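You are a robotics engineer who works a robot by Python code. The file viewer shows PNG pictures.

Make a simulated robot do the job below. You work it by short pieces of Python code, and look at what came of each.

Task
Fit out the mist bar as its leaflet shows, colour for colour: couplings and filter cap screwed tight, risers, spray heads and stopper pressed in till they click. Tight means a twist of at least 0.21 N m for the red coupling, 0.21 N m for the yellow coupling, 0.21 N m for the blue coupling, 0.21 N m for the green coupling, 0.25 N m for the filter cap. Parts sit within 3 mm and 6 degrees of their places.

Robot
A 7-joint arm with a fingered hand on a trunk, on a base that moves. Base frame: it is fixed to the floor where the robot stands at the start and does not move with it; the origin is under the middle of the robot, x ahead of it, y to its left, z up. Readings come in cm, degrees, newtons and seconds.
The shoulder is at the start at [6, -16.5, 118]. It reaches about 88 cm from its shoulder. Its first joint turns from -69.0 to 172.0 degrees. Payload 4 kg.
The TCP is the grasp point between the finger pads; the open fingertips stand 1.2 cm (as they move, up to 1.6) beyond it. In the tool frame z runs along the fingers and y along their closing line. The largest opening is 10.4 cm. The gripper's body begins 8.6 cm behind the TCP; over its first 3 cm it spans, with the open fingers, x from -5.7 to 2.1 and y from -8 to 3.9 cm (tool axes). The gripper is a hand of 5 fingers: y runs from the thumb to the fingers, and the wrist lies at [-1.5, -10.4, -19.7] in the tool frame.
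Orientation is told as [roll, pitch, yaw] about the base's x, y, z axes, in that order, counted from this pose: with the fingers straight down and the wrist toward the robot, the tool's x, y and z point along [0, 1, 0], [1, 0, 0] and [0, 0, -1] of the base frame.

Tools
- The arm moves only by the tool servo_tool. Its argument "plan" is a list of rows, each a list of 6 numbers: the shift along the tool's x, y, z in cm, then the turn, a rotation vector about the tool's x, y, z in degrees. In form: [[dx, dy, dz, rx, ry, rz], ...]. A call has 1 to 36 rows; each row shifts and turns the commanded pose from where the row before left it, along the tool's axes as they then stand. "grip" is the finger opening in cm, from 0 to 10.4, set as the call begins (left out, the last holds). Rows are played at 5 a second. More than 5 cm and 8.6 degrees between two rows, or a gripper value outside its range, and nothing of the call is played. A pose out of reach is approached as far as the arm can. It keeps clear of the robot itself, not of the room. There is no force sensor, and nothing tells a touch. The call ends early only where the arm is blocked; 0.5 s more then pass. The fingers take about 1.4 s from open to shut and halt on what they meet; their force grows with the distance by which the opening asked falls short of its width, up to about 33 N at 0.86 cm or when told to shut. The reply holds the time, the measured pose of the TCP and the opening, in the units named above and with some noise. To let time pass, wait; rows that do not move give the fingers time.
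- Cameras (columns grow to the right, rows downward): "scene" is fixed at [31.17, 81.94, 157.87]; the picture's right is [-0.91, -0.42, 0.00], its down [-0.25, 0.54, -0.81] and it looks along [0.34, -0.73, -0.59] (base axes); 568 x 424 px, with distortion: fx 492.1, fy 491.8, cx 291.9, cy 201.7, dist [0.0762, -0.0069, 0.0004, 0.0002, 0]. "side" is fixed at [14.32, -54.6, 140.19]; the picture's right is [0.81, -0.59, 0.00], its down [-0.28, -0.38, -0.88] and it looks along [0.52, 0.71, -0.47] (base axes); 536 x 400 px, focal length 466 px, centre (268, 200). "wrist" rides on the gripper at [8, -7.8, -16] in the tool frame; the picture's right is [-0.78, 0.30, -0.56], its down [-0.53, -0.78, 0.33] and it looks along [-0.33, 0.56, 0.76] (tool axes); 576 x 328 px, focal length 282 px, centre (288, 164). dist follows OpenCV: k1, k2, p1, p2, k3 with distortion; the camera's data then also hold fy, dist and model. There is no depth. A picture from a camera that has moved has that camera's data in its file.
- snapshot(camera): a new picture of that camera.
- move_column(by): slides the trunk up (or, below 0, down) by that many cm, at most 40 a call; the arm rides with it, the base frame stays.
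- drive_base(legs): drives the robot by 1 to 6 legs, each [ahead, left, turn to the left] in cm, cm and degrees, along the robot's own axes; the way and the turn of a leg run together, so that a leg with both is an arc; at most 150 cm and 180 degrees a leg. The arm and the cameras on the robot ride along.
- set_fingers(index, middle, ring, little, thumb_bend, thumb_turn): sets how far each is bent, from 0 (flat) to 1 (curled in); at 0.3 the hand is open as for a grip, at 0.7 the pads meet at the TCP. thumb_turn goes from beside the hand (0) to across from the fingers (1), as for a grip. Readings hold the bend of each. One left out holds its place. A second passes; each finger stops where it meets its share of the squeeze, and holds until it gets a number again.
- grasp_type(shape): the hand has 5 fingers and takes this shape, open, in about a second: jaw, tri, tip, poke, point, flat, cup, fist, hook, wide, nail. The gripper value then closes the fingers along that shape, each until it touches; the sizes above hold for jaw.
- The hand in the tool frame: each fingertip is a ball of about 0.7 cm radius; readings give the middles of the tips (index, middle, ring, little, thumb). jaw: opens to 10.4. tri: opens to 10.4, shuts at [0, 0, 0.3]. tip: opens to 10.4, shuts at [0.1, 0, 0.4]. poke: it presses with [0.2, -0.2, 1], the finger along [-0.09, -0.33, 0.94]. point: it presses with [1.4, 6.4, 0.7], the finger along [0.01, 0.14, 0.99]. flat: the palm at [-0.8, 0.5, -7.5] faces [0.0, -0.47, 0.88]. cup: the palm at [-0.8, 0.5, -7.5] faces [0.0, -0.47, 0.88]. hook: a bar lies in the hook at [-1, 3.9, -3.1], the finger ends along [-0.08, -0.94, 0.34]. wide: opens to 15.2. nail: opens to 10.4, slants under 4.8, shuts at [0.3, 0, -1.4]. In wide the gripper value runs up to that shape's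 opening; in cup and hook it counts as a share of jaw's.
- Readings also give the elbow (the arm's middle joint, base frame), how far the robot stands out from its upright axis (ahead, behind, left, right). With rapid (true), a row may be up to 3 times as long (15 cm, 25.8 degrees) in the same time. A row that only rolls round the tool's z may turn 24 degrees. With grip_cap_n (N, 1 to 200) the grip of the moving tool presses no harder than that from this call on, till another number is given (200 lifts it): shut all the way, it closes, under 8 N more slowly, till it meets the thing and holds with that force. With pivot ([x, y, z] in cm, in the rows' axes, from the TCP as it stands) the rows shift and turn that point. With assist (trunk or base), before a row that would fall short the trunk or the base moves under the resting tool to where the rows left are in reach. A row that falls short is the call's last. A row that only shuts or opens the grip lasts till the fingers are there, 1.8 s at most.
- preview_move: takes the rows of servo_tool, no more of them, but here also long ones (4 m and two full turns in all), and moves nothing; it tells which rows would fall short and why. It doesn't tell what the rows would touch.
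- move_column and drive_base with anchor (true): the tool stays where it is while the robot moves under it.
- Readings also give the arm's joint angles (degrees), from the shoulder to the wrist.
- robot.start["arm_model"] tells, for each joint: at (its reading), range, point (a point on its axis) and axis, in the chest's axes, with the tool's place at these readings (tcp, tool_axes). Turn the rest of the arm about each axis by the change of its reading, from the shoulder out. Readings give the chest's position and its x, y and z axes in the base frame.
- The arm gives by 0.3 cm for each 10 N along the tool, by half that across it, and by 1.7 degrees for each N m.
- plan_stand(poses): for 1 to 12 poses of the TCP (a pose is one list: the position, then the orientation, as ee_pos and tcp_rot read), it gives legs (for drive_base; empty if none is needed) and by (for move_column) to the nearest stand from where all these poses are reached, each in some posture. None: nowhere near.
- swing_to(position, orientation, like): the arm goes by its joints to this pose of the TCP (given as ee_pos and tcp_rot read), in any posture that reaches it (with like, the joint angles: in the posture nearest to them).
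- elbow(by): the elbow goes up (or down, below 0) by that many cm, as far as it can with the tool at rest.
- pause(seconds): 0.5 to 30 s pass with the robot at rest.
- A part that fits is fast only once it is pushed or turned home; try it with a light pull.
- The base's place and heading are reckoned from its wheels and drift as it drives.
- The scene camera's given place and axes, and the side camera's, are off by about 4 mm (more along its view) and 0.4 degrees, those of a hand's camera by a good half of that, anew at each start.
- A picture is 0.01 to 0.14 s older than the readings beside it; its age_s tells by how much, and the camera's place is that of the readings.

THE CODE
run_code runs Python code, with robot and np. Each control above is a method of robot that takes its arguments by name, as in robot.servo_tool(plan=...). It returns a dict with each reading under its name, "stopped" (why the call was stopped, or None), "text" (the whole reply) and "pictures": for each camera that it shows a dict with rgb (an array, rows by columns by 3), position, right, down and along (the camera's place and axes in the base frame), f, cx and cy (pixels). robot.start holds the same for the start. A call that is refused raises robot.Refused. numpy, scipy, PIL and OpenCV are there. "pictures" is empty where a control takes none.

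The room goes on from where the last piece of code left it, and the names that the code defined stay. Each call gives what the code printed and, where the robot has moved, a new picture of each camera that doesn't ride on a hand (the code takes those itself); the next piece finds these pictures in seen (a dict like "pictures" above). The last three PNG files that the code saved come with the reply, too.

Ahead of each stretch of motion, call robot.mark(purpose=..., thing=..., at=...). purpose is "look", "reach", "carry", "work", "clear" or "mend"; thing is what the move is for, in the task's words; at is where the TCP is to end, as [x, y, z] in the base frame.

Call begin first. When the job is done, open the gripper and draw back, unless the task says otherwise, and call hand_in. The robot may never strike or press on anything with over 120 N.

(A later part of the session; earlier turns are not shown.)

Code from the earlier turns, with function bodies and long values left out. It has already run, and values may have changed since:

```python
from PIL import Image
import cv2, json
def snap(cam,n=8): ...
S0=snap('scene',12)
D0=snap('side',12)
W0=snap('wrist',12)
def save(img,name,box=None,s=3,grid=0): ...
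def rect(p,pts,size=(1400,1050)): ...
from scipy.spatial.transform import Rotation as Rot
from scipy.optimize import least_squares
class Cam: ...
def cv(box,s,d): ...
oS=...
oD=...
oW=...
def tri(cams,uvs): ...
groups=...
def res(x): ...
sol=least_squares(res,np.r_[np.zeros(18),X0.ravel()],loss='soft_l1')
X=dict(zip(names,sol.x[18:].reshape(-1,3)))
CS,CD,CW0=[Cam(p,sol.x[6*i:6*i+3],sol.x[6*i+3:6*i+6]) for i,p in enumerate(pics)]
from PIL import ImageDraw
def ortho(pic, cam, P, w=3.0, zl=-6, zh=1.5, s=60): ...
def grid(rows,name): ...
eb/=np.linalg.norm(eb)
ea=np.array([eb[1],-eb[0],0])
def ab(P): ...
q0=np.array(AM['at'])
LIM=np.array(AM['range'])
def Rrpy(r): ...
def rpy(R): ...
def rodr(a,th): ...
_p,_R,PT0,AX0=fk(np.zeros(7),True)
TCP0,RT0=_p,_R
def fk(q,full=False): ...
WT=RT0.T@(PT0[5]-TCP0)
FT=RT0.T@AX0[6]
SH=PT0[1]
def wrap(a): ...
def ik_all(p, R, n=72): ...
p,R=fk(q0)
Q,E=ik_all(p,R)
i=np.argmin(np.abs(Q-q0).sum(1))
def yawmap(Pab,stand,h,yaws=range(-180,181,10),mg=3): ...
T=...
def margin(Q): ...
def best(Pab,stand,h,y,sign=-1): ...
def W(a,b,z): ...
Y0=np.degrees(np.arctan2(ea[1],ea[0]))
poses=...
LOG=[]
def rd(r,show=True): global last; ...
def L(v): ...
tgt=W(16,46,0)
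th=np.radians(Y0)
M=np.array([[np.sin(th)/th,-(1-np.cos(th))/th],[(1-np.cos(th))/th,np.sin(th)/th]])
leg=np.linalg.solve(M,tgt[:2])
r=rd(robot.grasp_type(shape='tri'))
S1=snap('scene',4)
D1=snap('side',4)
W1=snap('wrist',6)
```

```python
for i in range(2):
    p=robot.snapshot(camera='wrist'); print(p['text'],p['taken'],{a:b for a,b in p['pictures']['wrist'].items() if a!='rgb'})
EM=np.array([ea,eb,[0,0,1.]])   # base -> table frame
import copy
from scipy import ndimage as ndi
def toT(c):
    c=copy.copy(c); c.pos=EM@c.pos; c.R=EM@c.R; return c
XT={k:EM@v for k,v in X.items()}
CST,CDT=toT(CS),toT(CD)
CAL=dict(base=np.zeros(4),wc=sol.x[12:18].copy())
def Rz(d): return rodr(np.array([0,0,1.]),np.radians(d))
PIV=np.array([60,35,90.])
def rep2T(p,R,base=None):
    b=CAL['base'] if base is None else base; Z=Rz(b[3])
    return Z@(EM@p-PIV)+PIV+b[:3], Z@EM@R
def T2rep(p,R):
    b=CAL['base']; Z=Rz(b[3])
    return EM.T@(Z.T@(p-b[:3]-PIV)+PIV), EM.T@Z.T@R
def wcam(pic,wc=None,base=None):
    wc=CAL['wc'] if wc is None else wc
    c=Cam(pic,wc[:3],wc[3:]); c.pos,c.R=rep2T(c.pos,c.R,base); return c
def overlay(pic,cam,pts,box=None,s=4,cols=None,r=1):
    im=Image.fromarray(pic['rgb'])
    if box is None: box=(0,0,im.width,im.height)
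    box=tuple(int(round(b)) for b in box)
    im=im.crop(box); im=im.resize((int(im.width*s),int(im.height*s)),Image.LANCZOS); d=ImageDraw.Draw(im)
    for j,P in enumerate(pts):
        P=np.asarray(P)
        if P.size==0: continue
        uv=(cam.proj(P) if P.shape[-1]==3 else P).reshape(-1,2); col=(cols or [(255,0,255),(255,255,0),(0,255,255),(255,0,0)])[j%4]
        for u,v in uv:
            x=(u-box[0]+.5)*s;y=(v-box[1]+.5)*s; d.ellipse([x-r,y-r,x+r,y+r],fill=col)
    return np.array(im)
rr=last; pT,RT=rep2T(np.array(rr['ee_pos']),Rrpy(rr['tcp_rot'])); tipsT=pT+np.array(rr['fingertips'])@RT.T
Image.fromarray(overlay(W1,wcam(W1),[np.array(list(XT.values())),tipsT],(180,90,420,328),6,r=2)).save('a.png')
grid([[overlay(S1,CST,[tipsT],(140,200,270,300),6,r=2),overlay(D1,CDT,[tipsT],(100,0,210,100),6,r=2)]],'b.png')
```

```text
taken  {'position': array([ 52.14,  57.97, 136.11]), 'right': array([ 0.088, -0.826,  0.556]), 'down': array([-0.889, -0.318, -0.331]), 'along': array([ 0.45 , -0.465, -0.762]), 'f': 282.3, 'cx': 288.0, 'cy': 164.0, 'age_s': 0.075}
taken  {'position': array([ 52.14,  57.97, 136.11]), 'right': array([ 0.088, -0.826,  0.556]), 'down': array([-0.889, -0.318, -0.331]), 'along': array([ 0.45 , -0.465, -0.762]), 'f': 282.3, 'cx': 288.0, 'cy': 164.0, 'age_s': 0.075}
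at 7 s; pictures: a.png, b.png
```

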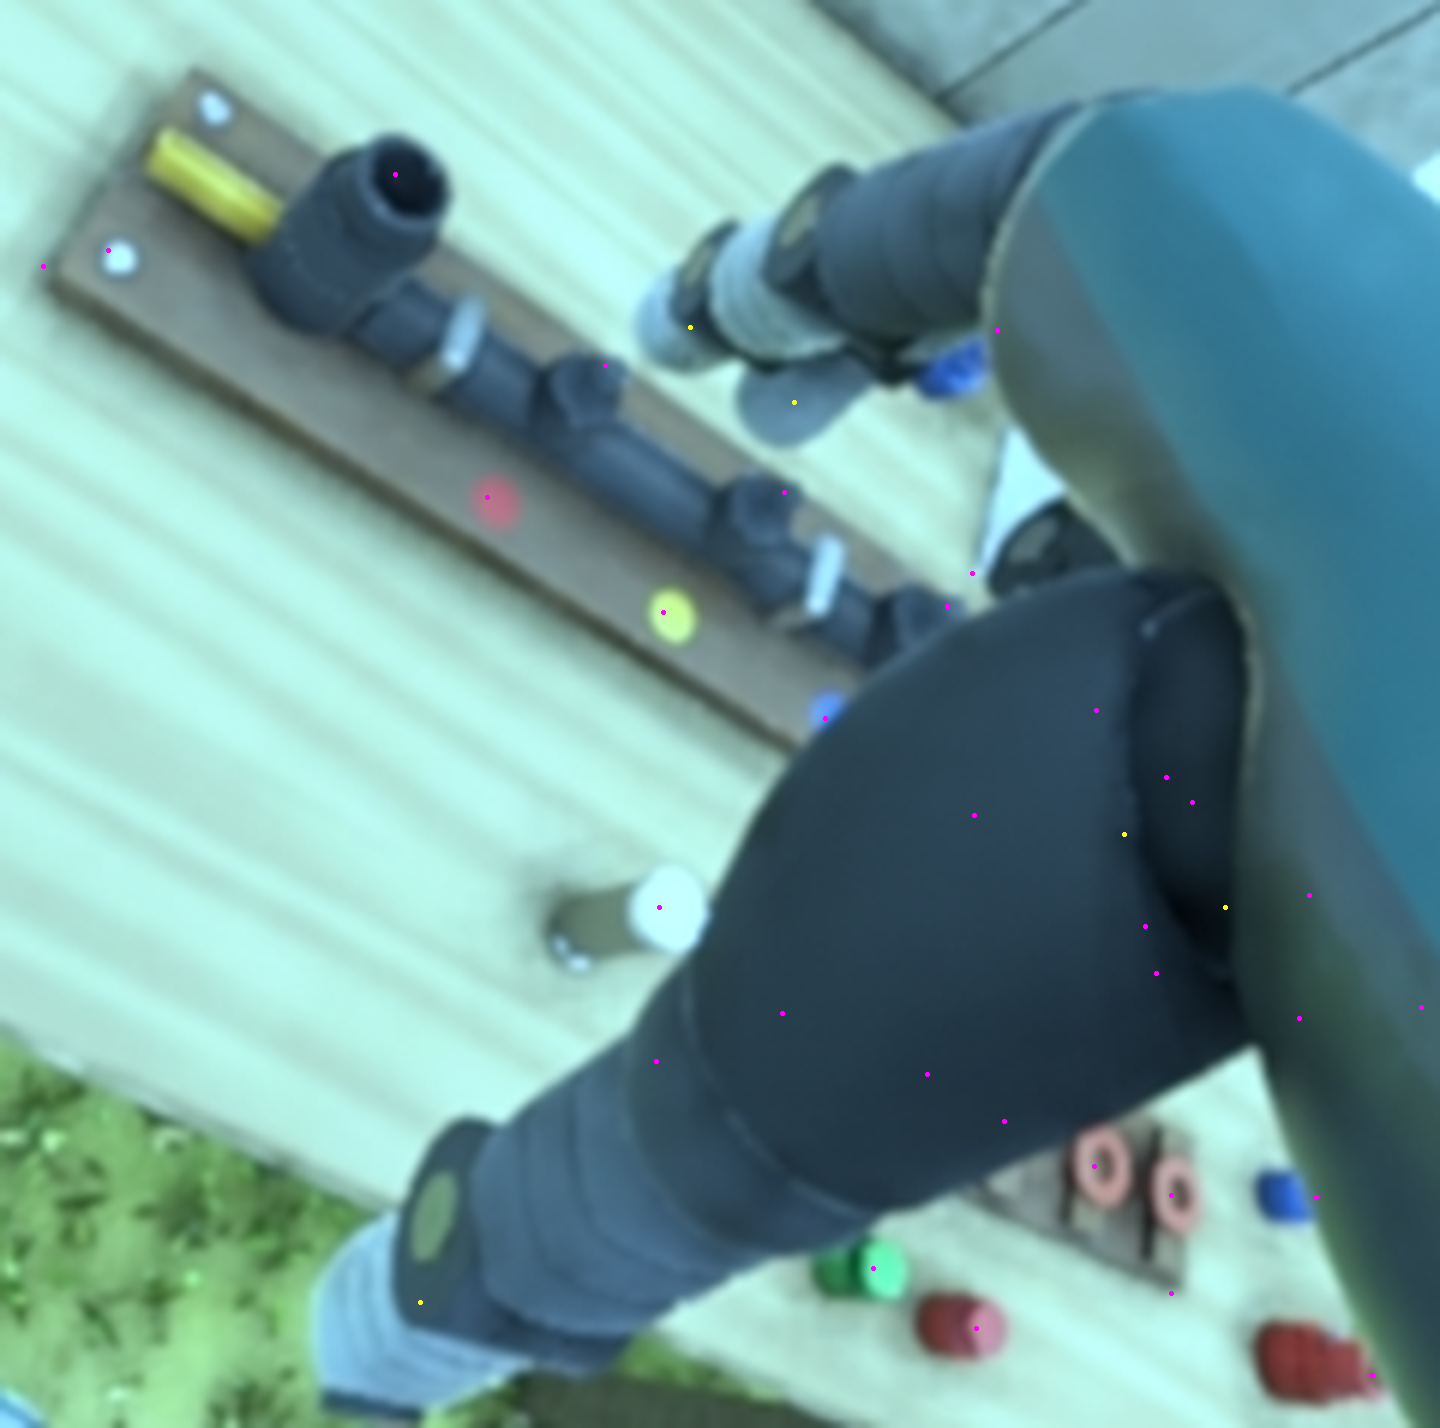

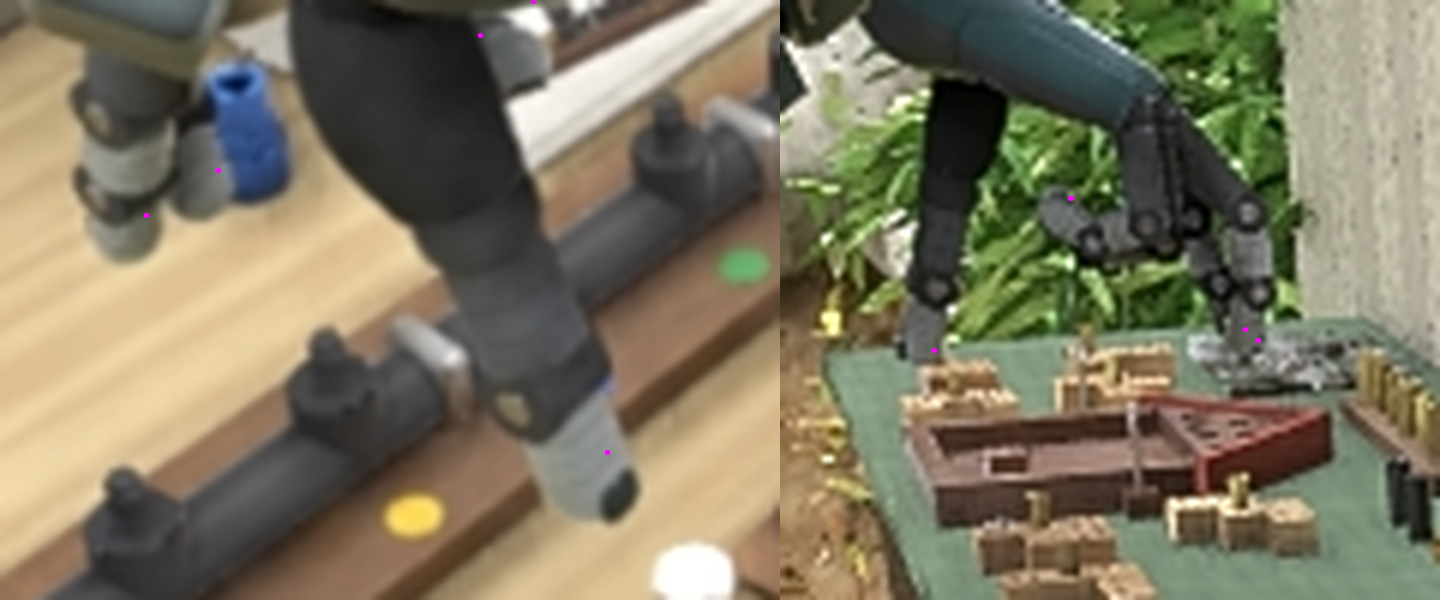

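```python
o1=cv((180,90),6,dict(s1=(213,107),s2=(119,257),dr=(496,503),dy=(672,616),hs=(406,181),fil=(669,909),w3=(1103,1166),w4=(1178,1194),hg=(882,1269),hr=(984,1328)))
def c2(d): return {k:np.array(v,float) for k,v in d.items()}
VIEWS=[dict(kind='S',pic=S0,obs=oS,sig=.3),dict(kind='D',pic=D0,obs=oD,sig=.3),dict(kind='W0',pic=W0,obs=oW,sig=.3),dict(kind='W',pic=W1,obs=o1,sig=.3)]
CAL['S']=sol.x[:6].copy();CAL['D']=sol.x[6:12].copy()
def bundle(verbose=True):
    global CST,CDT,XT
    nm=sorted({k for v in VIEWS for k in v['obs'] if sum(k in u['obs'] for u in VIEWS)>=2})
    for k in nm:
        if k not in XT: XT[k]=tri([camof(v) for v in VIEWS if k in v['obs']],[v['obs'][k] for v in VIEWS if k in v['obs']])
    wv=[v for v in VIEWS if v['kind'][0]=='W']; nw=len(wv)
    x0=np.r_[CAL['S'],CAL['D'],CAL['wc'],CAL['base'],np.concatenate([v.get('e',np.zeros(6)) for v in wv]),np.array([XT[k] for k in nm]).ravel()]
    idx={k:i for i,k in enumerate(nm)}
    for v in VIEWS:
        ks=[k for k in v['obs'] if k in idx]; v['ks']=ks; v['ii']=[idx[k] for k in ks]; v['uv']=np.array([v['obs'][k] for k in ks])
    def cams(x):
        out=[];j=0
        for v in VIEWS:
            if v['kind']=='S': c=toT(Cam(v['pic'],x[0:3],x[3:6]))
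            elif v['kind']=='D': c=toT(Cam(v['pic'],x[6:9],x[9:12]))
            else:
                c=wcam(v['pic'],x[12:18],np.zeros(4) if v['kind']=='W0' else x[18:22]); e=x[22+6*j:28+6*j]; j+=1
                c.pos=c.pos+e[:3]; c.R=Rot.from_rotvec(np.radians(e[3:])).as_matrix()@c.R
            out.append(c)
        return out
    def res(x):
        P=x[22+6*nw:].reshape(-1,3); r=[]
        for c,v in zip(cams(x),VIEWS): r.append(((c.proj(P[v['ii']])-v['uv'])/v['sig']).ravel())
        for i,sc in enumerate([1,1,0.6]): r+=[x[6*i:6*i+3]/(np.array([.3,.3,.5])*sc),x[6*i+3:6*i+6]/(0.3*sc)]
        r.append(x[18:22]/[1,1,.05,.5]); r.append((x[22:22+6*nw].reshape(-1,6)/[.04,.04,.04,.08,.08,.08]).ravel())
        for g in groups:
            z=np.array([P[idx[k]][2] for k in g if k in idx]); r.append((z-z.mean())/0.015)
        return np.concatenate(r)
    s=least_squares(res,x0,loss='soft_l1',x_scale='jac'); x=s.x
    CAL.update(S=x[:6],D=x[6:12],wc=x[12:18],base=x[18:22])
    for j,v in enumerate(wv): v['e']=x[22+6*j:28+6*j]
    P=x[22+6*nw:].reshape(-1,3); XT.update(dict(zip(nm,P))); cs=cams(x); CST,CDT=cs[0],cs[1]
    if verbose:
        print(CAL)
        for c,v in zip(cs,VIEWS):
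            d=c.proj(P[v['ii']])-v['uv']; n=np.linalg.norm(d,axis=1); print(v['kind'],'rms %.2f'%np.sqrt((n**2).mean()),v['ks'][np.argmax(n)],'%.2f'%n.max(),v.get('e',''))
def camof(v):
    if v['kind']=='S': return CST
    if v['kind']=='D': return CDT
    c=wcam(v['pic'],None,np.zeros(4) if v['kind']=='W0' else None); e=v.get('e',np.zeros(6))
    c.pos=c.pos+e[:3]; c.R=Rot.from_rotvec(np.radians(e[3:])).as_matrix()@c.R; return c
bundle()
# ---- motion helpers (table frame) ----
def Ry(yaw,roll=0,pitch=0): return Rrpy([roll,pitch,yaw])
def meas(r=None):
    r=r or last; return rep2T(np.array(r['ee_pos']),Rrpy(r['tcp_rot']))
CMD=[np.array(last['ee_pos']),Rrpy(last['tcp_rot'])]
def cmdT(): return rep2T(*CMD)
def rows_for(poses):
    p,R=CMD; rows=[]
    for (pt,Rt) in poses:
        p1,R1=T2rep(np.asarray(pt,float),Rt)
        rows.append([float(v) for v in np.r_[R.T@(p1-p),Rot.from_matrix(R.T@R1).as_rotvec(degrees=True)]]); p,R=p1,R1
    return rows,(p,R)
def plan(wps,v=4.0,w=7.5,blend=3.0,acc=1.3,vend=None):
    # wps: list of (p,R) in the table frame; rounded corners, eased ends
    p0,R0=cmdT(); P=[p0]+[np.asarray(a,float) for a,_ in wps]; Rs=[R0]+[b for _,b in wps]
    D=[];s=[0]
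    for i in range(len(wps)):
        rv=Rot.from_matrix(Rs[i+1]@Rs[i].T).as_rotvec(); D.append(rv)
        s.append(s[-1]+max(np.linalg.norm(P[i+1]-P[i]),np.degrees(np.linalg.norm(rv))*v/w,1e-4))
    def lin(u):
        i=min(max(np.searchsorted(s,u)-1,0),len(wps)-1); f=(u-s[i])/(s[i+1]-s[i])
        return P[i]+f*(P[i+1]-P[i]),Rot.from_rotvec(D[i]*f).as_matrix()@Rs[i]
    def at(u):
        p,R=lin(u)
        for i in range(1,len(wps)):
            b=min(blend,(s[i]-s[i-1])/2,(s[i+1]-s[i])/2)
            if abs(u-s[i])<b:
                t=(u-s[i]+b)/(2*b); p=(1-t)**2*lin(s[i]-b)[0]+2*t*(1-t)*P[i]+t*t*lin(s[i]+b)[0]
        return p,R
    S=s[-1]; n=1
    while True:
        st=np.array([min(v,acc*(k+0.7),(acc if vend is None else vend)*(n-k-0.3)) for k in range(n)])
        if st.sum()>=S: break
        n+=1
    return [at(u) for u in np.cumsum(st)*S/st.sum()]
def play(poses,grip=None,hold=0,show=True,**kw):
    global CMD
    rows,end=rows_for(poses); rows+=[[0.]*6]*hold
    assert len(rows)<=36,len(rows)
    if grip is not None: kw['grip']=float(grip)
    r=rd(robot.servo_tool(plan=rows,**kw),False); CMD=list(end)
    if show: status()
    return r
def status():
    p,R=meas(); pc,Rc=cmdT()
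    print('t',last['t'],'T',p,rpy(R),'err',p-pc,Rot.from_matrix(R@Rc.T).as_rotvec(degrees=True),'w',last['width'],'stop',last['stopped'],'\n q',last['joint angles'],'chest z',last['chest position'][2],'tips',[last['fingertips'][i] for i in (0,1,4)])
def go(wps,grip=None,hold=0,v=4.0,w=7.5,blend=3.0,acc=1.3,vend=None,**kw): return play(plan(wps,v,w,blend,acc,vend),grip,hold,**kw)
def prev(wps,**kw): print(robot.preview_move(plan=rows_for(plan(wps,**kw))[0])['text'])
def mark(purpose,thing,pT): robot.mark(purpose=purpose,thing=thing,at=L(T2rep(np.asarray(pT,float),np.eye(3))[0]))
print(cmdT()[0],rpy(cmdT()[1]))
wp=[(XT['ring']+[0,2,20],Ry(75)),(XT['ring']+[0,0,9],Ry(90))]
prev(wp); print(len(plan(wp)))
```

```text
{'base': array([-0.126,  0.335,  0.002, -0.095]), 'wc': array([ 0.031, -0.039,  0.051, -0.227, -0.036, -0.143]), 'S': array([ 0.1  ,  0.073, -0.09 ,  0.096,  0.146,  0.05 ]), 'D': array([-0.025,  0.013, -0.03 ,  0.13 ,  0.052, -0.062])}
S rms 0.16 T2 0.50 
D rms 0.18 s2 0.43 
W0 rms 0.29 T2 0.73 [ 0.003 -0.    -0.    -0.023  0.024  0.006]
W rms 0.12 w3 0.22 [-0.     0.001  0.001  0.001  0.005 -0.002]
[ 43.282  61.749 120.182] [ 0.1    0.1   -0.084]
would fall short: row 6, 7, 8, 9, 10, 11, 12, 13, 14, 15 (row 6: joint 4 at its end (1 is at the shoulder); short by 3.0 cm and 7.0 degrees; another posture of the arm reaches the last pose; with assist the robot looks for a place from which the rows are in reach)
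fingertips at the last pose, as now bent (base frame): [[61.8, 25.6, 95.6], [63.6, 25.2, 95.5], [63.4, 18.4, 101.2], [64.5, 17.9, 101.4], [59.7, 14.0, 95.7]]
16
at 7 s; pictures: scene, side
```

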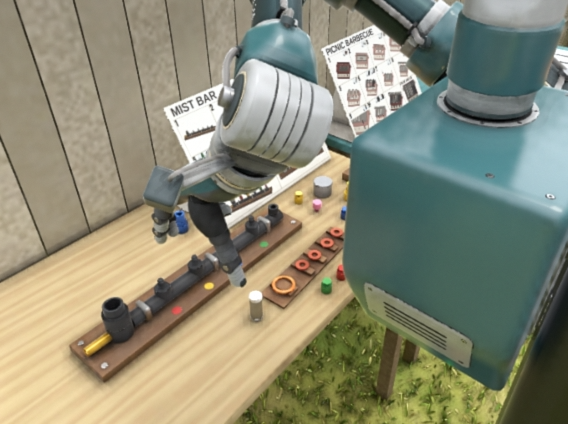

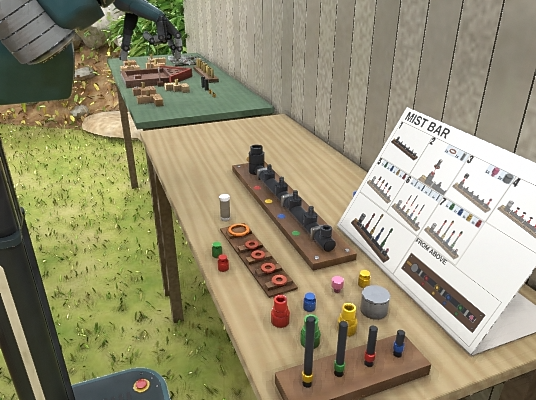

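```python
wp=[([54,50,104],Ry(35)),(XT['ring']+[0,0,9],Ry(90))]
prev(wp); print(len(plan(wp)))
```

```text
every row is in reach
fingertips at the last pose, as now bent (base frame): [[61.8, 25.6, 95.6], [63.6, 25.2, 95.5], [63.4, 18.4, 101.2], [64.5, 17.9, 101.4], [59.7, 14.0, 95.7]]
16
at 7 s; pictures: scene, side
```

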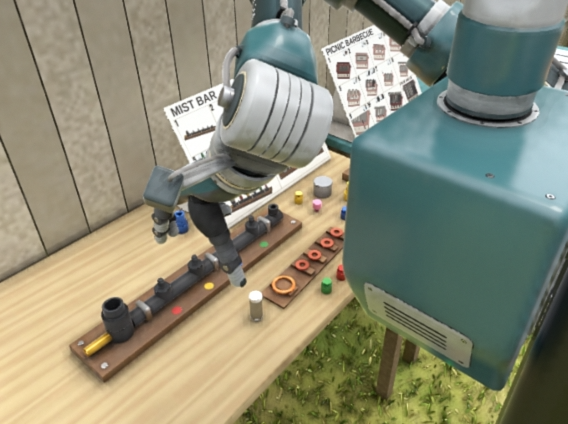

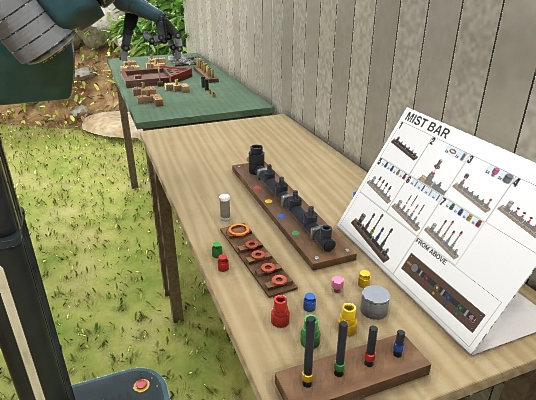

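```python
mark('reach','sealing ring',XT['ring']+[0,0,4.5])
go([([54,50,104],Ry(35)),(XT['ring']+[0,0,9.5],Ry(88)),(XT['ring']+[0,0,4.5],Ry(90))],grip=6.2)
def shots(n=5):
    global Sx,Dx,Wx
    Sx=snap('scene',n);Dx=snap('side',n);Wx=snap('wrist',n)
    for p in (Sx,Dx,Wx): p['rd']=LOG[-1]
    SHOTS.append((Sx,Dx,Wx)); return len(SHOTS)-1
SHOTS=[]
def tipsT(r=None):
    r=r or last; p,R=meas(r); return p+np.array(r['fingertips'])@R.T
shots()
Image.fromarray(overlay(Wx,wcam(Wx),[np.array(list(XT.values())),tipsT()],(100,0,460,328),4,r=2)).save('a.png')
def around(pic,cam,P,h,s,pts=(),r=1):
    u,v=cam.proj(np.asarray(P,float)); return overlay(pic,cam,pts,(u-h,v-h,u+h,v+h),s,r=r)
grid([[around(Sx,CST,meas()[0],55,6,[tipsT()],2),around(Dx,CDT,meas()[0],55,6,[tipsT()],2)]],'b.png')
```

```text
t 11.7 T [54.014 35.097 91.412] [ 0.    -0.1   89.916] err [-0.142 -0.02   0.104] [ 0.1   -0.    -0.084] w 6.12 stop None 
 q [87.9, 55.6, -127.7, 113.9, 106.6, -25.1, -54.0] chest z 132.11 tips [[0.78, 3.86, 0.35], [-0.92, 3.79, 0.42], [-0.07, -3.93, 0.34]]
at 12 s; pictures: scene, side, a.png, b.png
```

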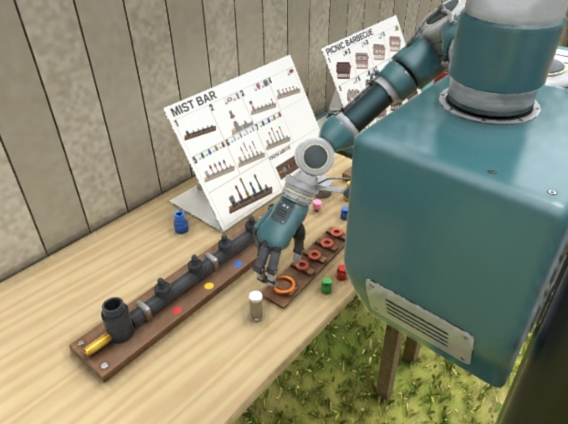

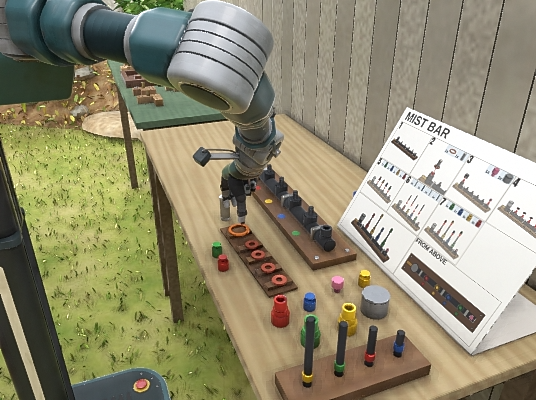

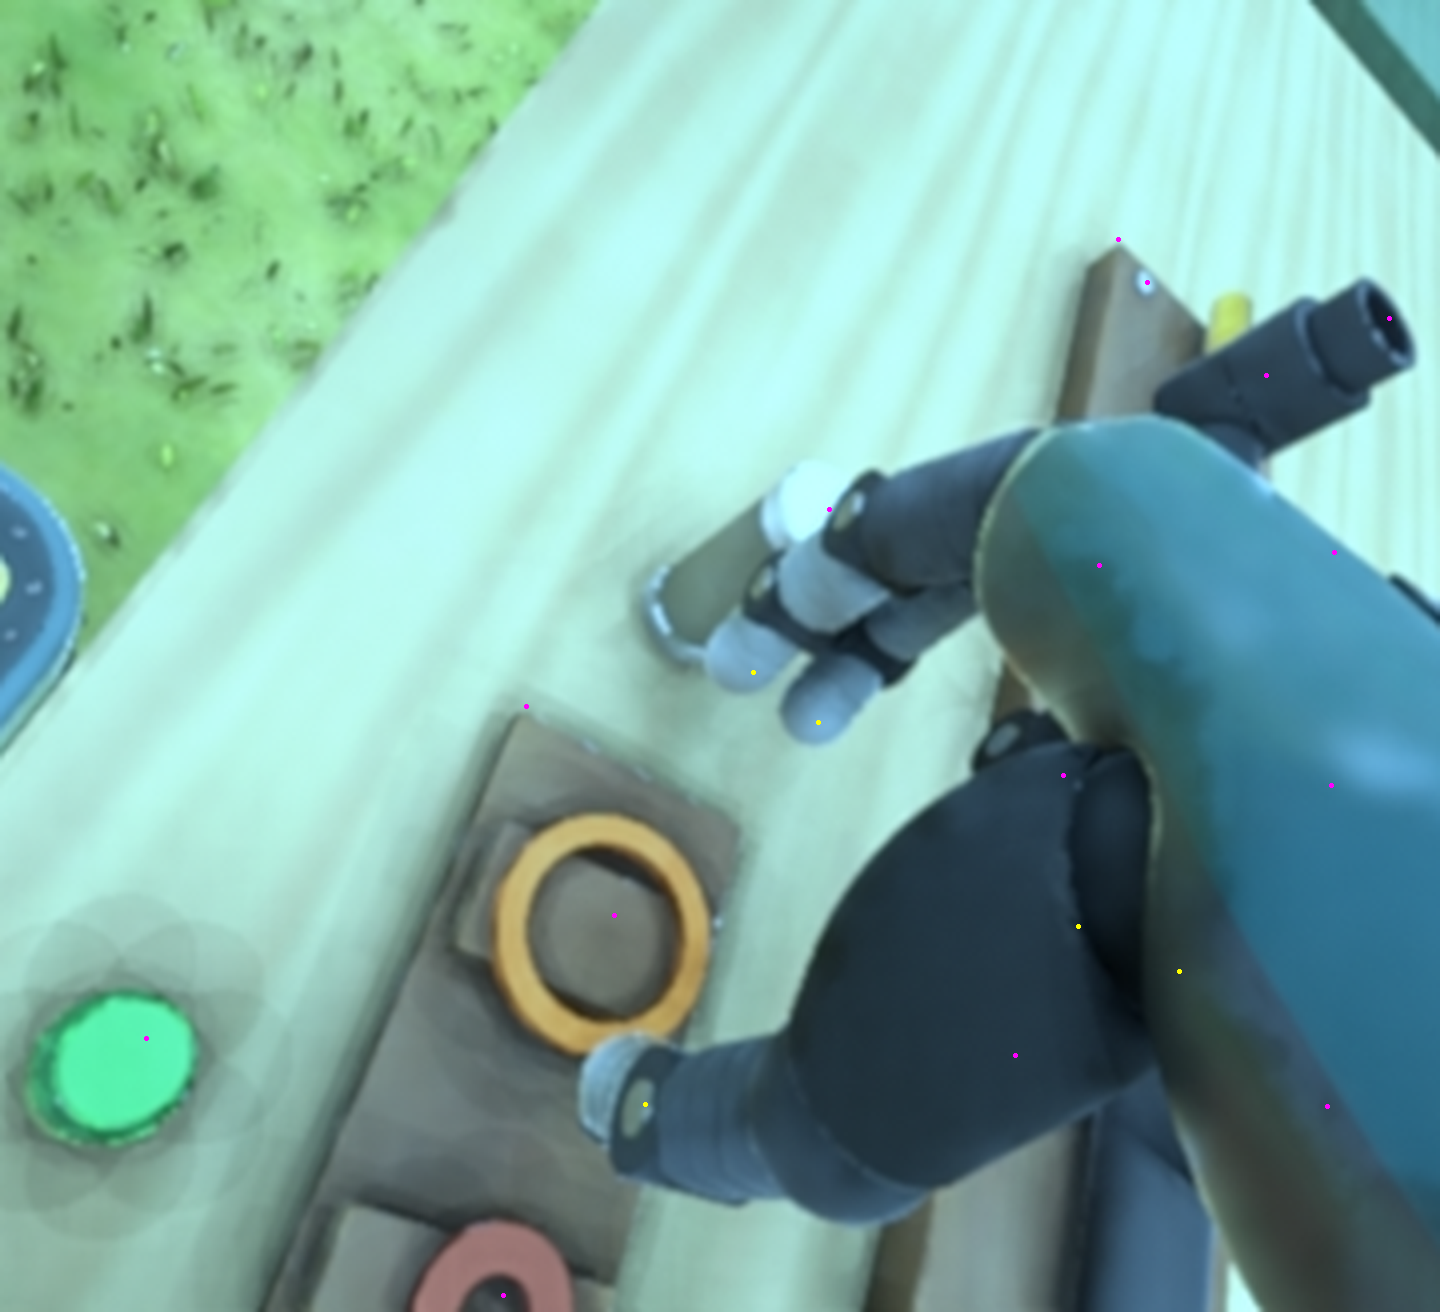

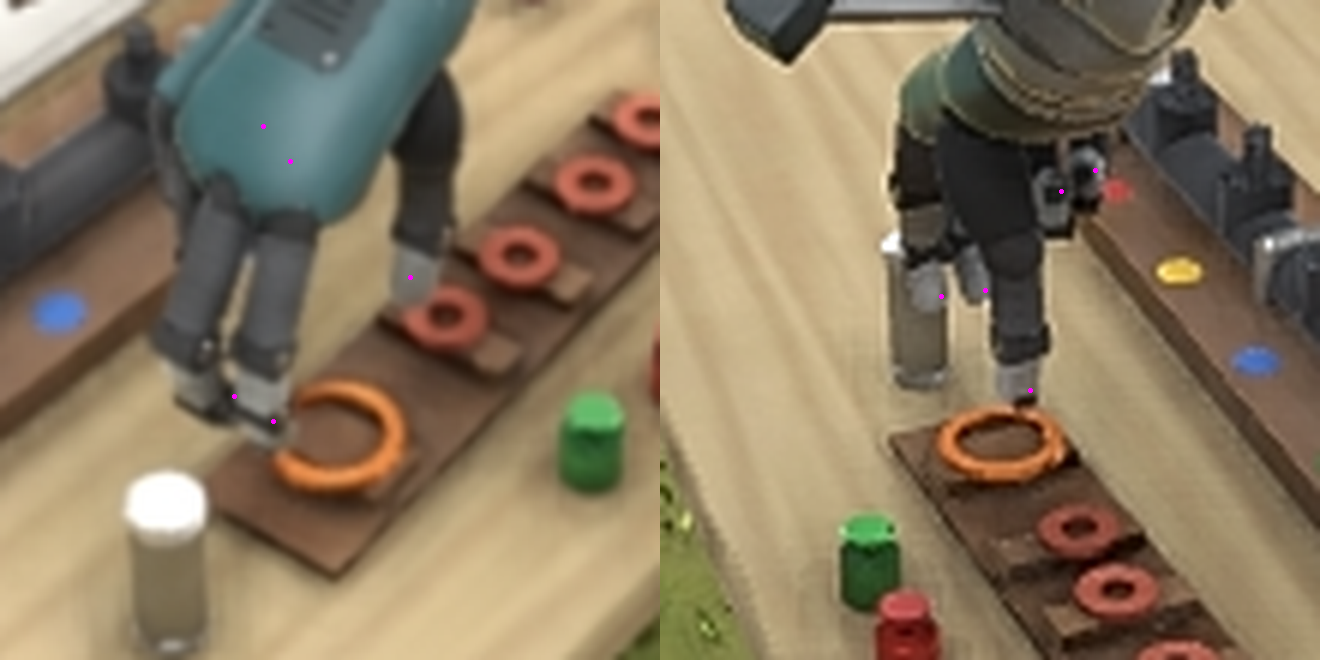

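```python
# solids of revolution: list of (r_out, r_in, z_top, z_bottom[, r_out_bottom]) relative to the top centre
MOD=dict(
 ring=[(2.3,1.7,0,-0.55)], washer=[(1.4,0.6,0,-0.5)], dot=[(0.8,0,0,-0.01)],
 fil=[(1.2,0,0,-0.4),(1.05,0,-0.4,-5.85)], head=[(0.9,0,0,-0.3),(0.6,0,-0.3,-0.9),(1.05,0,-0.9,-2.6)],
 hs=[(1.62,1.28,0,-2.0),(2.1,0,-2.0,-7.4)], port=[(0.5,0,0,-1.9),(1.35,0,-1.9,-3.0)], sp=[(1.1,0.62,0,-1.8)],
 coup=[(1.05,0.65,0,-1.9),(1.05,0,-1.9,-2.6,1.35),(1.5,0,-2.6,-4.7)], cap=[(2.3,0,0,-3.55)], pink=[(1.05,0,0,-1.55),(0.5,0,-1.55,-2.75)])
def frame(tilt): return Rot.from_rotvec(np.radians([tilt[0],tilt[1],0])).as_matrix()
def inside(M,Q,eps=0.02):
    r=np.hypot(Q[...,0],Q[...,1]); z=Q[...,2]; o=np.zeros(r.shape,bool)
    for m in M:
        ro=m[0]+((m[4]-m[0])*(z-m[2])/(m[3]-m[2]) if len(m)>4 else 0)
        o|=(z<m[2]-eps)&(z>m[3]+eps)&(r<ro-eps)&((r>m[1]+eps)|(m[1]==0))
    return o
def edge_specs(M,cl,step=0.15):
    # (piece, kind, param): kinds 0 top outer, 1 top inner, 2 bottom outer, 3/4 silhouettes
    S=[]
    for i,m in enumerate(M):
        for kind,r in ((0,m[0]),(1,m[1]),(2,m[4] if len(m)>4 else m[0])):
            if r>0 and not(kind==2 and m[2]-m[3]<0.05):
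                n=max(12,int(2*np.pi*r/step)); S+=[(i,kind,t) for t in np.arange(n)*2*np.pi/n]
        if m[2]-m[3]>0.45:
            n=int((m[2]-m[3])/step); S+=[(i,k,(j+1)/(n+1)) for k in (3,4) for j in range(n)]
    return np.array(S)
def edge_pts(M,S,cl):
    A=np.array([list(m[:4])+[m[4] if len(m)>4 else m[0]] for m in M])[S[:,0].astype(int)]; k=S[:,1]; t=S[:,2]
    r=np.where(k==0,A[:,0],np.where(k==1,A[:,1],np.where(k==2,A[:,4],A[:,0]+(A[:,4]-A[:,0])*t)))
    z=np.where(k<2,A[:,2],np.where(k==2,A[:,3],A[:,2]+(A[:,3]-A[:,2])*t))
    az=np.arctan2(cl[1],cl[0]); da=np.arccos(np.clip(r/np.hypot(cl[0],cl[1]),-1,1))
    th=np.where(k<3,t,np.where(k==3,az+da,az-da))
    Q=np.c_[r*np.cos(th),r*np.sin(th),z]; Tn=np.where((k<3)[:,None],np.c_[-np.sin(th),np.cos(th),0*th],np.array([0,0,1.]))
    return Q,Tn
def hand_caps(r):
    # rough capsules of thumb, index and middle in the table frame
    p,R=meas(r); t=np.array(r['fingertips']); C=[]
    for i,kn in ((0,[0.9,2.5,-8.3]),(1,[-1.1,2.5,-8.3])):
        mid=np.array([t[i][0]*.5+kn[0]*.5,t[i][1]*.55+2.9,-3.9]); C+=[(t[i]+[0,0,.1],mid,0.9),(mid,np.array(kn),1.1)]
    mid=np.array([t[4][0]*.3,t[4][1]*.55-2.0,-5.0]); C+=[(t[4]+[0,0,.2],mid,1.05),(mid,np.array([-.3,-4,-10.]),1.9),(np.array([-1,1,-9.]),np.array([-1.5,-5,-14.]),3.6)]
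    return [(p+R@a,p+R@b,rad) for a,b,rad in C]
def occl(cam,P,caps):
    o=np.zeros(len(P),bool); d=cam.pos-P; d/=np.linalg.norm(d,axis=1,keepdims=True)
    for a,b,rad in caps:
        for f in np.linspace(0,1,12):
            c=a+f*(b-a)-P; s=np.maximum((c*d).sum(1),0); o|=np.linalg.norm(c-s[:,None]*d,axis=1)<rad
    return o
def visible(M,Q,cl):
    d=cl-Q; d/=np.linalg.norm(d,axis=1,keepdims=True)
    return ~inside(M,Q[:,None,:]+np.arange(0.05,9,0.05)[None,:,None]*d[:,None,:]).any(1)
def search(pic,uv,n,rng,thr=4):
    img=pic.get('fl',pic['rgb']); s=np.arange(-rng-1,rng+1.01,0.25); tg=np.c_[-n[:,1],n[:,0]]; pr=0
    for o in (-.8,0,.8):
        G=(uv[:,None,:]+s[None,:,None]*n[:,None,:]+o*tg[:,None,:]).astype(np.float32)
        pr=pr+cv2.remap(img.astype(np.float32),G[...,0],G[...,1],cv2.INTER_CUBIC)/3
    g=np.linalg.norm(ndi.gaussian_filter1d(pr,2,axis=1,order=1),axis=2)*4
    pk=(g[:,1:-1]>g[:,:-2])&(g[:,1:-1]>=g[:,2:])&(np.abs(s[1:-1])<=rng)
    sc=np.where(pk,g[:,1:-1]*np.exp(-.5*(s[1:-1]/rng)**2),0); j=sc.argmax(1)+1; I=np.arange(len(uv))
    a,b,c=g[I,j-1],g[I,j],g[I,j+1]; off=s[j]+0.25*np.clip(0.5*(a-c)/np.minimum(a-2*b+c,-1e-6),-1,1)
    ok=(sc.max(1)>0)&(b>thr)&(uv[:,0]>3)&(uv[:,1]>3)&(uv[:,0]<img.shape[1]-4)&(uv[:,1]<img.shape[0]-4)
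    return off,ok,b
def fit(views,M,P,free='xy',tilt=(0,0),rngs=(4,2.5,1.5,1.5),dims=(),caps=None,sel=None,zsig=None,tsig=3,show=True,pad=1.2,size=450):
    # views: [(pic,cam)], dims: [(piece,index)] also fitted
    x=np.r_[P,tilt,[M[i][j] for i,j in dims]].astype(float); xi=x.copy()
    fr=[i for i,c in enumerate('xyz') if c in free]+([3,4] if 't' in free else [])+list(range(5,len(x)))
    def mod(x):
        M2=[list(m) for m in M]
        for (i,j),v in zip(dims,x[5:]):
            M2[i][j]=v
            if j==3 and i+1<len(M2) and M[i+1][2]==M[i][3]: M2[i+1][2]=v
        return M2
    def pts(x,S,cam):
        F=frame(x[3:5]); cl=F.T@(cam.pos-x[:3]); Q,Tn=edge_pts(mod(x),S,cl); return x[:3]+Q@F.T,Tn@F.T,Q,cl
    for rng in rngs:
        D=[]
        for pic,cam in views:
            sc=np.linalg.norm(cam.pos-x[:3])/cam.f
            S=edge_specs(M,None,max(0.1,sc*1.2)); Pw,Tw,Q,cl=pts(x,S,cam); v=visible(mod(x),Q,cl)
            cp=caps if caps is not None else (hand_caps(pic['rd']) if 'rd' in pic else [])
            v&=~occl(cam,Pw,cp)
            if sel is not None: v&=sel(S,Q)
            S,Pw,Tw=S[v],Pw[v],Tw[v]
            if len(S)==0: D.append((S,np.zeros((0,2)),np.zeros((0,2)),np.zeros(0),cam)); continue
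            uv=cam.proj(Pw); t=cam.proj(Pw+0.01*Tw)-uv; t/=np.linalg.norm(t,axis=1,keepdims=True); n=np.c_[t[:,1],-t[:,0]]
            off,ok,g=search(pic,uv,n,rng if sc<0.13 else max(1.2,rng*0.6)); D.append((S[ok],(uv+off[:,None]*n)[ok],n[ok],np.sqrt(np.minimum(g[ok],25)/25),cam))
        def res(y):
            z=x.copy(); z[fr]=y; r=[w*((cam.proj(pts(z,S,cam)[0])-e)*n).sum(1) for S,e,n,w,cam in D if len(S)]
            r.append((z[3:5]-xi[3:5])/tsig*0.3); r.append((z[5:]-xi[5:])*1.0); r.append((z[:3]-xi[:3])*0.05)
            if zsig: r.append([(z[2]-xi[2])/zsig*0.6])
            return np.concatenate(r)
        s=least_squares(res,x[fr],loss='cauchy',f_scale=max(0.4,rng/4)); x[fr]=s.x
    ims=[]
    for (pic,cam),(S,e,n,w,_) in zip(views,D):
        S2=edge_specs(M,None,0.2); Pw,_,Q,cl=pts(x,S2,cam); uv=cam.proj(Pw[visible(mod(x),Q,cl)]); c=(uv.min(0)+uv.max(0))/2; h=int((uv.max(0)-uv.min(0)).max()/2+pad*cam.f/np.linalg.norm(cam.pos-x[:3]))
        c=np.round(c); ims.append(overlay(pic,cam,[uv,e],(c[0]-h,c[1]-h,c[0]+h,c[1]+h),size/(2*h),r=1))
    out=dict(P=x[:3],tilt=x[3:5],M=mod(x),ims=ims,n=[len(d[0]) for d in D],mad=float(np.median(np.abs(s.fun))))
    if show: print('fit',x[:3],'tilt',x[3:5],'dims',x[5:],'n',out['n'],'mad %.2f'%out['mad'])
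    return out
cw=wcam(Wx); sh=np.array([0.15,-0.4,0])
f1=fit([(Wx,cw)],MOD['ring'],XT['ring']+sh+[0,0,.15],dims=[(0,0),(0,1),(0,3)])
f2=fit([(Wx,cw)],MOD['hs'],XT['hs']+sh*.5,dims=[(0,0),(0,1),(0,3),(1,0)],sel=lambda S,Q:Q[:,2]>-5)
f3=fit([(Wx,cw)],MOD['fil'],XT['fil']+sh,dims=[(0,0),(1,0),(1,3)])
f4=fit([(Wx,cw)],MOD['head'],XT['hg']+sh,dims=[(0,0),(2,0)])
f5=fit([(Wx,cw)],MOD['washer'],XT['w1']+sh,dims=[(0,0),(0,1)])
g1=fit([(S0,CST),(D0,CDT)],MOD['ring'],XT['ring']+[0,0,.15],'xyz',dims=[(0,0),(0,1),(0,3)])
grid([f1['ims']+f2['ims']+f3['ims'],f4['ims']+f5['ims'],g1['ims']],'a.png')
```

```text
fit [54.117 34.723 86.958] tilt [0. 0.] dims [2.324 1.743 0.001] n [363] mad 0.10
fit [68.294 61.912 94.511] tilt [0. 0.] dims [ 1.613  1.131 -1.767  2.113] n [164] mad 0.21
fit [53.65  43.357 91.052] tilt [0. 0.] dims [ 1.264  1.218 -5.493] n [145] mad 0.21
fit [47.502 29.239 87.835] tilt [0. 0.] dims [0.881 0.872] n [179] mad 0.24
fit [54.789 28.023 86.942] tilt [0. 0.] dims [1.398 0.629] n [77] mad 0.09
fit [54.161 35.044 86.894] tilt [0. 0.] dims [ 2.3    1.715 -0.063] n [147, 133] mad 0.11
at 12 s; pictures: a.png
```

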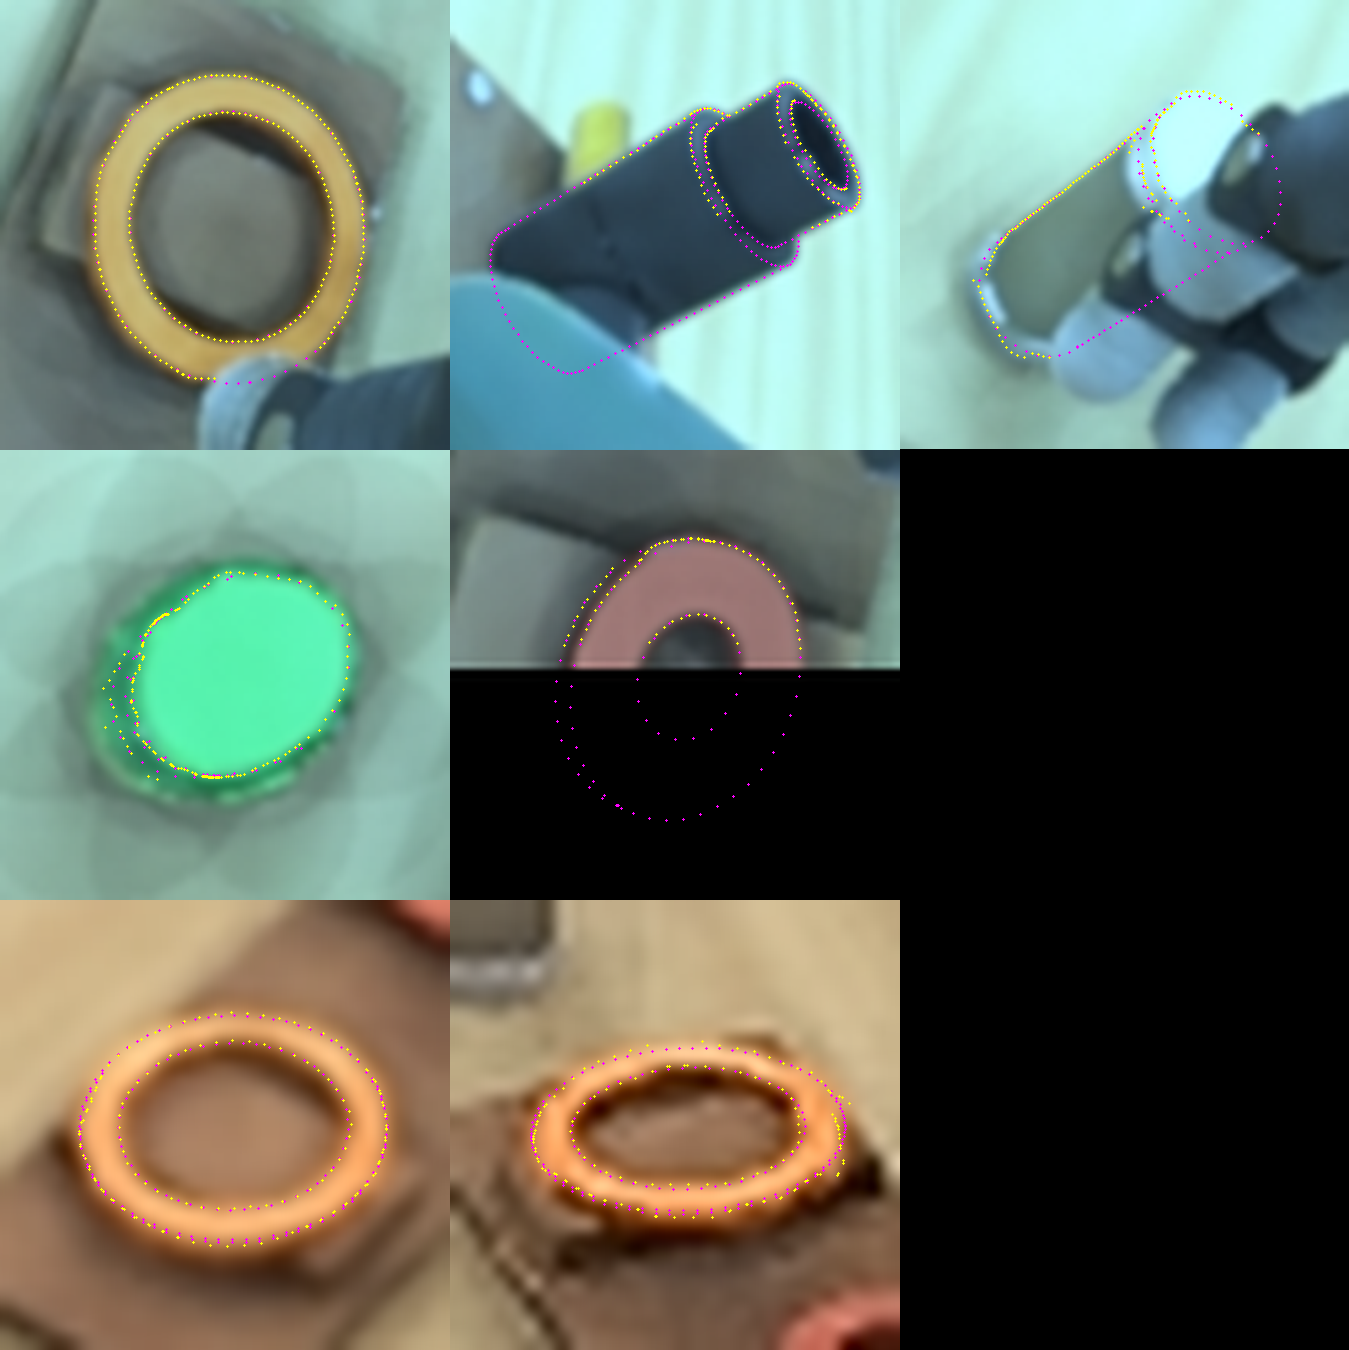

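```python
MOD['ring']=[(2.32,1.74,0,-0.45)]; MOD['hs']=[(1.61,1.2,0,-1.8),(2.11,0,-1.8,-7.4)]
for v in VIEWS:
    v['obs'].pop('ring',None)
    for k in ['B2','B3','T1','T2']: v['obs'].pop(k,None)
VIEWS[0]['obs']['ring']=CST.proj(g1['P']);VIEWS[1]['obs']['ring']=CDT.proj(g1['P']);XT['ring']=g1['P']
o2=dict(ring=cw.proj(f1['P']),hs=cw.proj(f2['P']),hg=cw.proj(f4['P']),w1=cw.proj(f5['P']),s2=np.array([100+1146/4-.5,282/4-.5]))
VIEWS.append(dict(kind='W',pic=Wx,obs=o2,sig=.3)); bundle()
for k in ['ring','hs','fil','w1','hg','pr','pg','sp']: print(k,XT[k])
status()
grid([[around(Sx,CST,meas()[0],35,9,[tipsT()],2),around(Dx,CDT,meas()[0],35,9,[tipsT()],2)],[around(S1,CST,tipsT(LOG[2])[[0,4]].mean(0),55,6,[tipsT(LOG[2])],2),around(Wx,wcam(Wx),meas()[0],80,4,[tipsT()],2)]],'b.png')
```

```text
{'base': array([-0.122,  0.371, -0.003, -0.204]), 'wc': array([ 0.137,  0.002,  0.249, -0.252,  0.05 , -0.186]), 'S': array([0.05 , 0.001, 0.161, 0.133, 0.204, 0.046]), 'D': array([ 0.054, -0.   , -0.065,  0.087,  0.102, -0.073])}
S rms 0.14 hg 0.32 
D rms 0.19 s2 0.64 
W0 rms 0.22 s3 0.42 [-0.     0.001  0.003 -0.009  0.014  0.014]
W rms 0.15 w3 0.25 [-0.002 -0.005  0.005 -0.028  0.011  0.016]
W rms 0.13 s2 0.17 [ 0.002  0.006 -0.007  0.     0.001 -0.032]
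ring [54.295 34.855 86.923]
hs [68.614 62.097 94.431]
fil [53.697 43.351 91.042]
w1 [54.921 28.175 86.978]
hg [47.693 29.408 87.864]
pr [68.544 52.636 92.767]
pg [68.602 28.674 92.762]
sp [68.546 21.655 91.524]
t 11.7 T [54.018 35.144 91.407] [ 0.    -0.1   89.807] err [-0.142 -0.019  0.104] [ 0.1   -0.    -0.084] w 6.12 stop None 
 q [87.9, 55.6, -127.7, 113.9, 106.6, -25.1, -54.0] chest z 132.11 tips [[0.78, 3.86, 0.35], [-0.92, 3.79, 0.42], [-0.07, -3.93, 0.34]]
at 12 s; pictures: b.png
```

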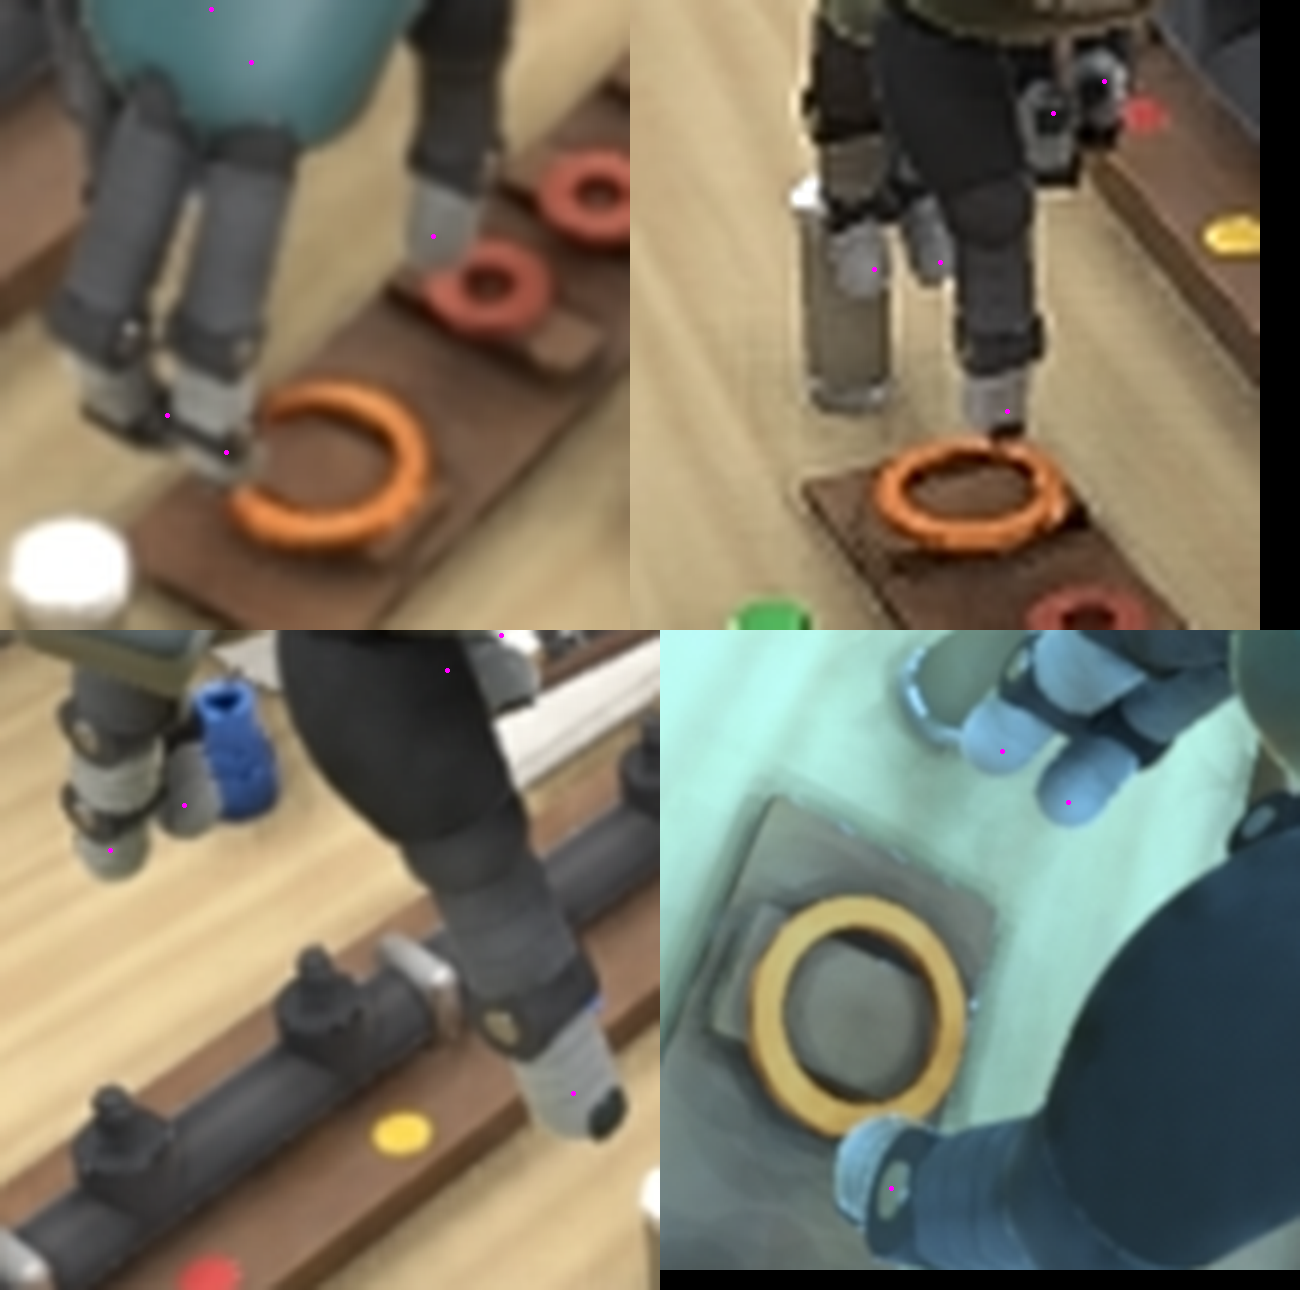

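```python
for pic,r in [(W0,robot.start),(W1,LOG[2]),(Wx,LOG[3])]:
    R=Rrpy(r['tcp_rot']); c=Cam(pic); print(R.T@(c.pos-r['ee_pos']),(R.T@c.R).T.ravel())
def ctr(pic,cam,P,h=12,s=18): 
    u,v=np.round(cam.proj(P)); return overlay(pic,cam,[P[None]],(u-h,v-h,u+h,v+h),s,r=3)
t=tipsT(); t1=tipsT(LOG[2])
grid([[ctr(Dx,CDT,t[i]) for i in (0,1,4)],[ctr(D1,CDT,t1[i]) for i in (0,1,4)],[ctr(Wx,wcam(Wx),t[i],24,9) for i in (0,1,4)]],'a.png')
```

```text
[  7.91   -7.878 -16.026] [-0.776  0.295 -0.557 -0.535 -0.776  0.334 -0.334  0.557  0.76 ]
[  8.078  -7.923 -15.902] [-0.775  0.297 -0.558 -0.536 -0.776  0.331 -0.335  0.556  0.761]
[  8.099  -7.684 -15.913] [-0.777  0.295 -0.556 -0.533 -0.778  0.333 -0.334  0.555  0.762]
at 12 s; pictures: a.png
```

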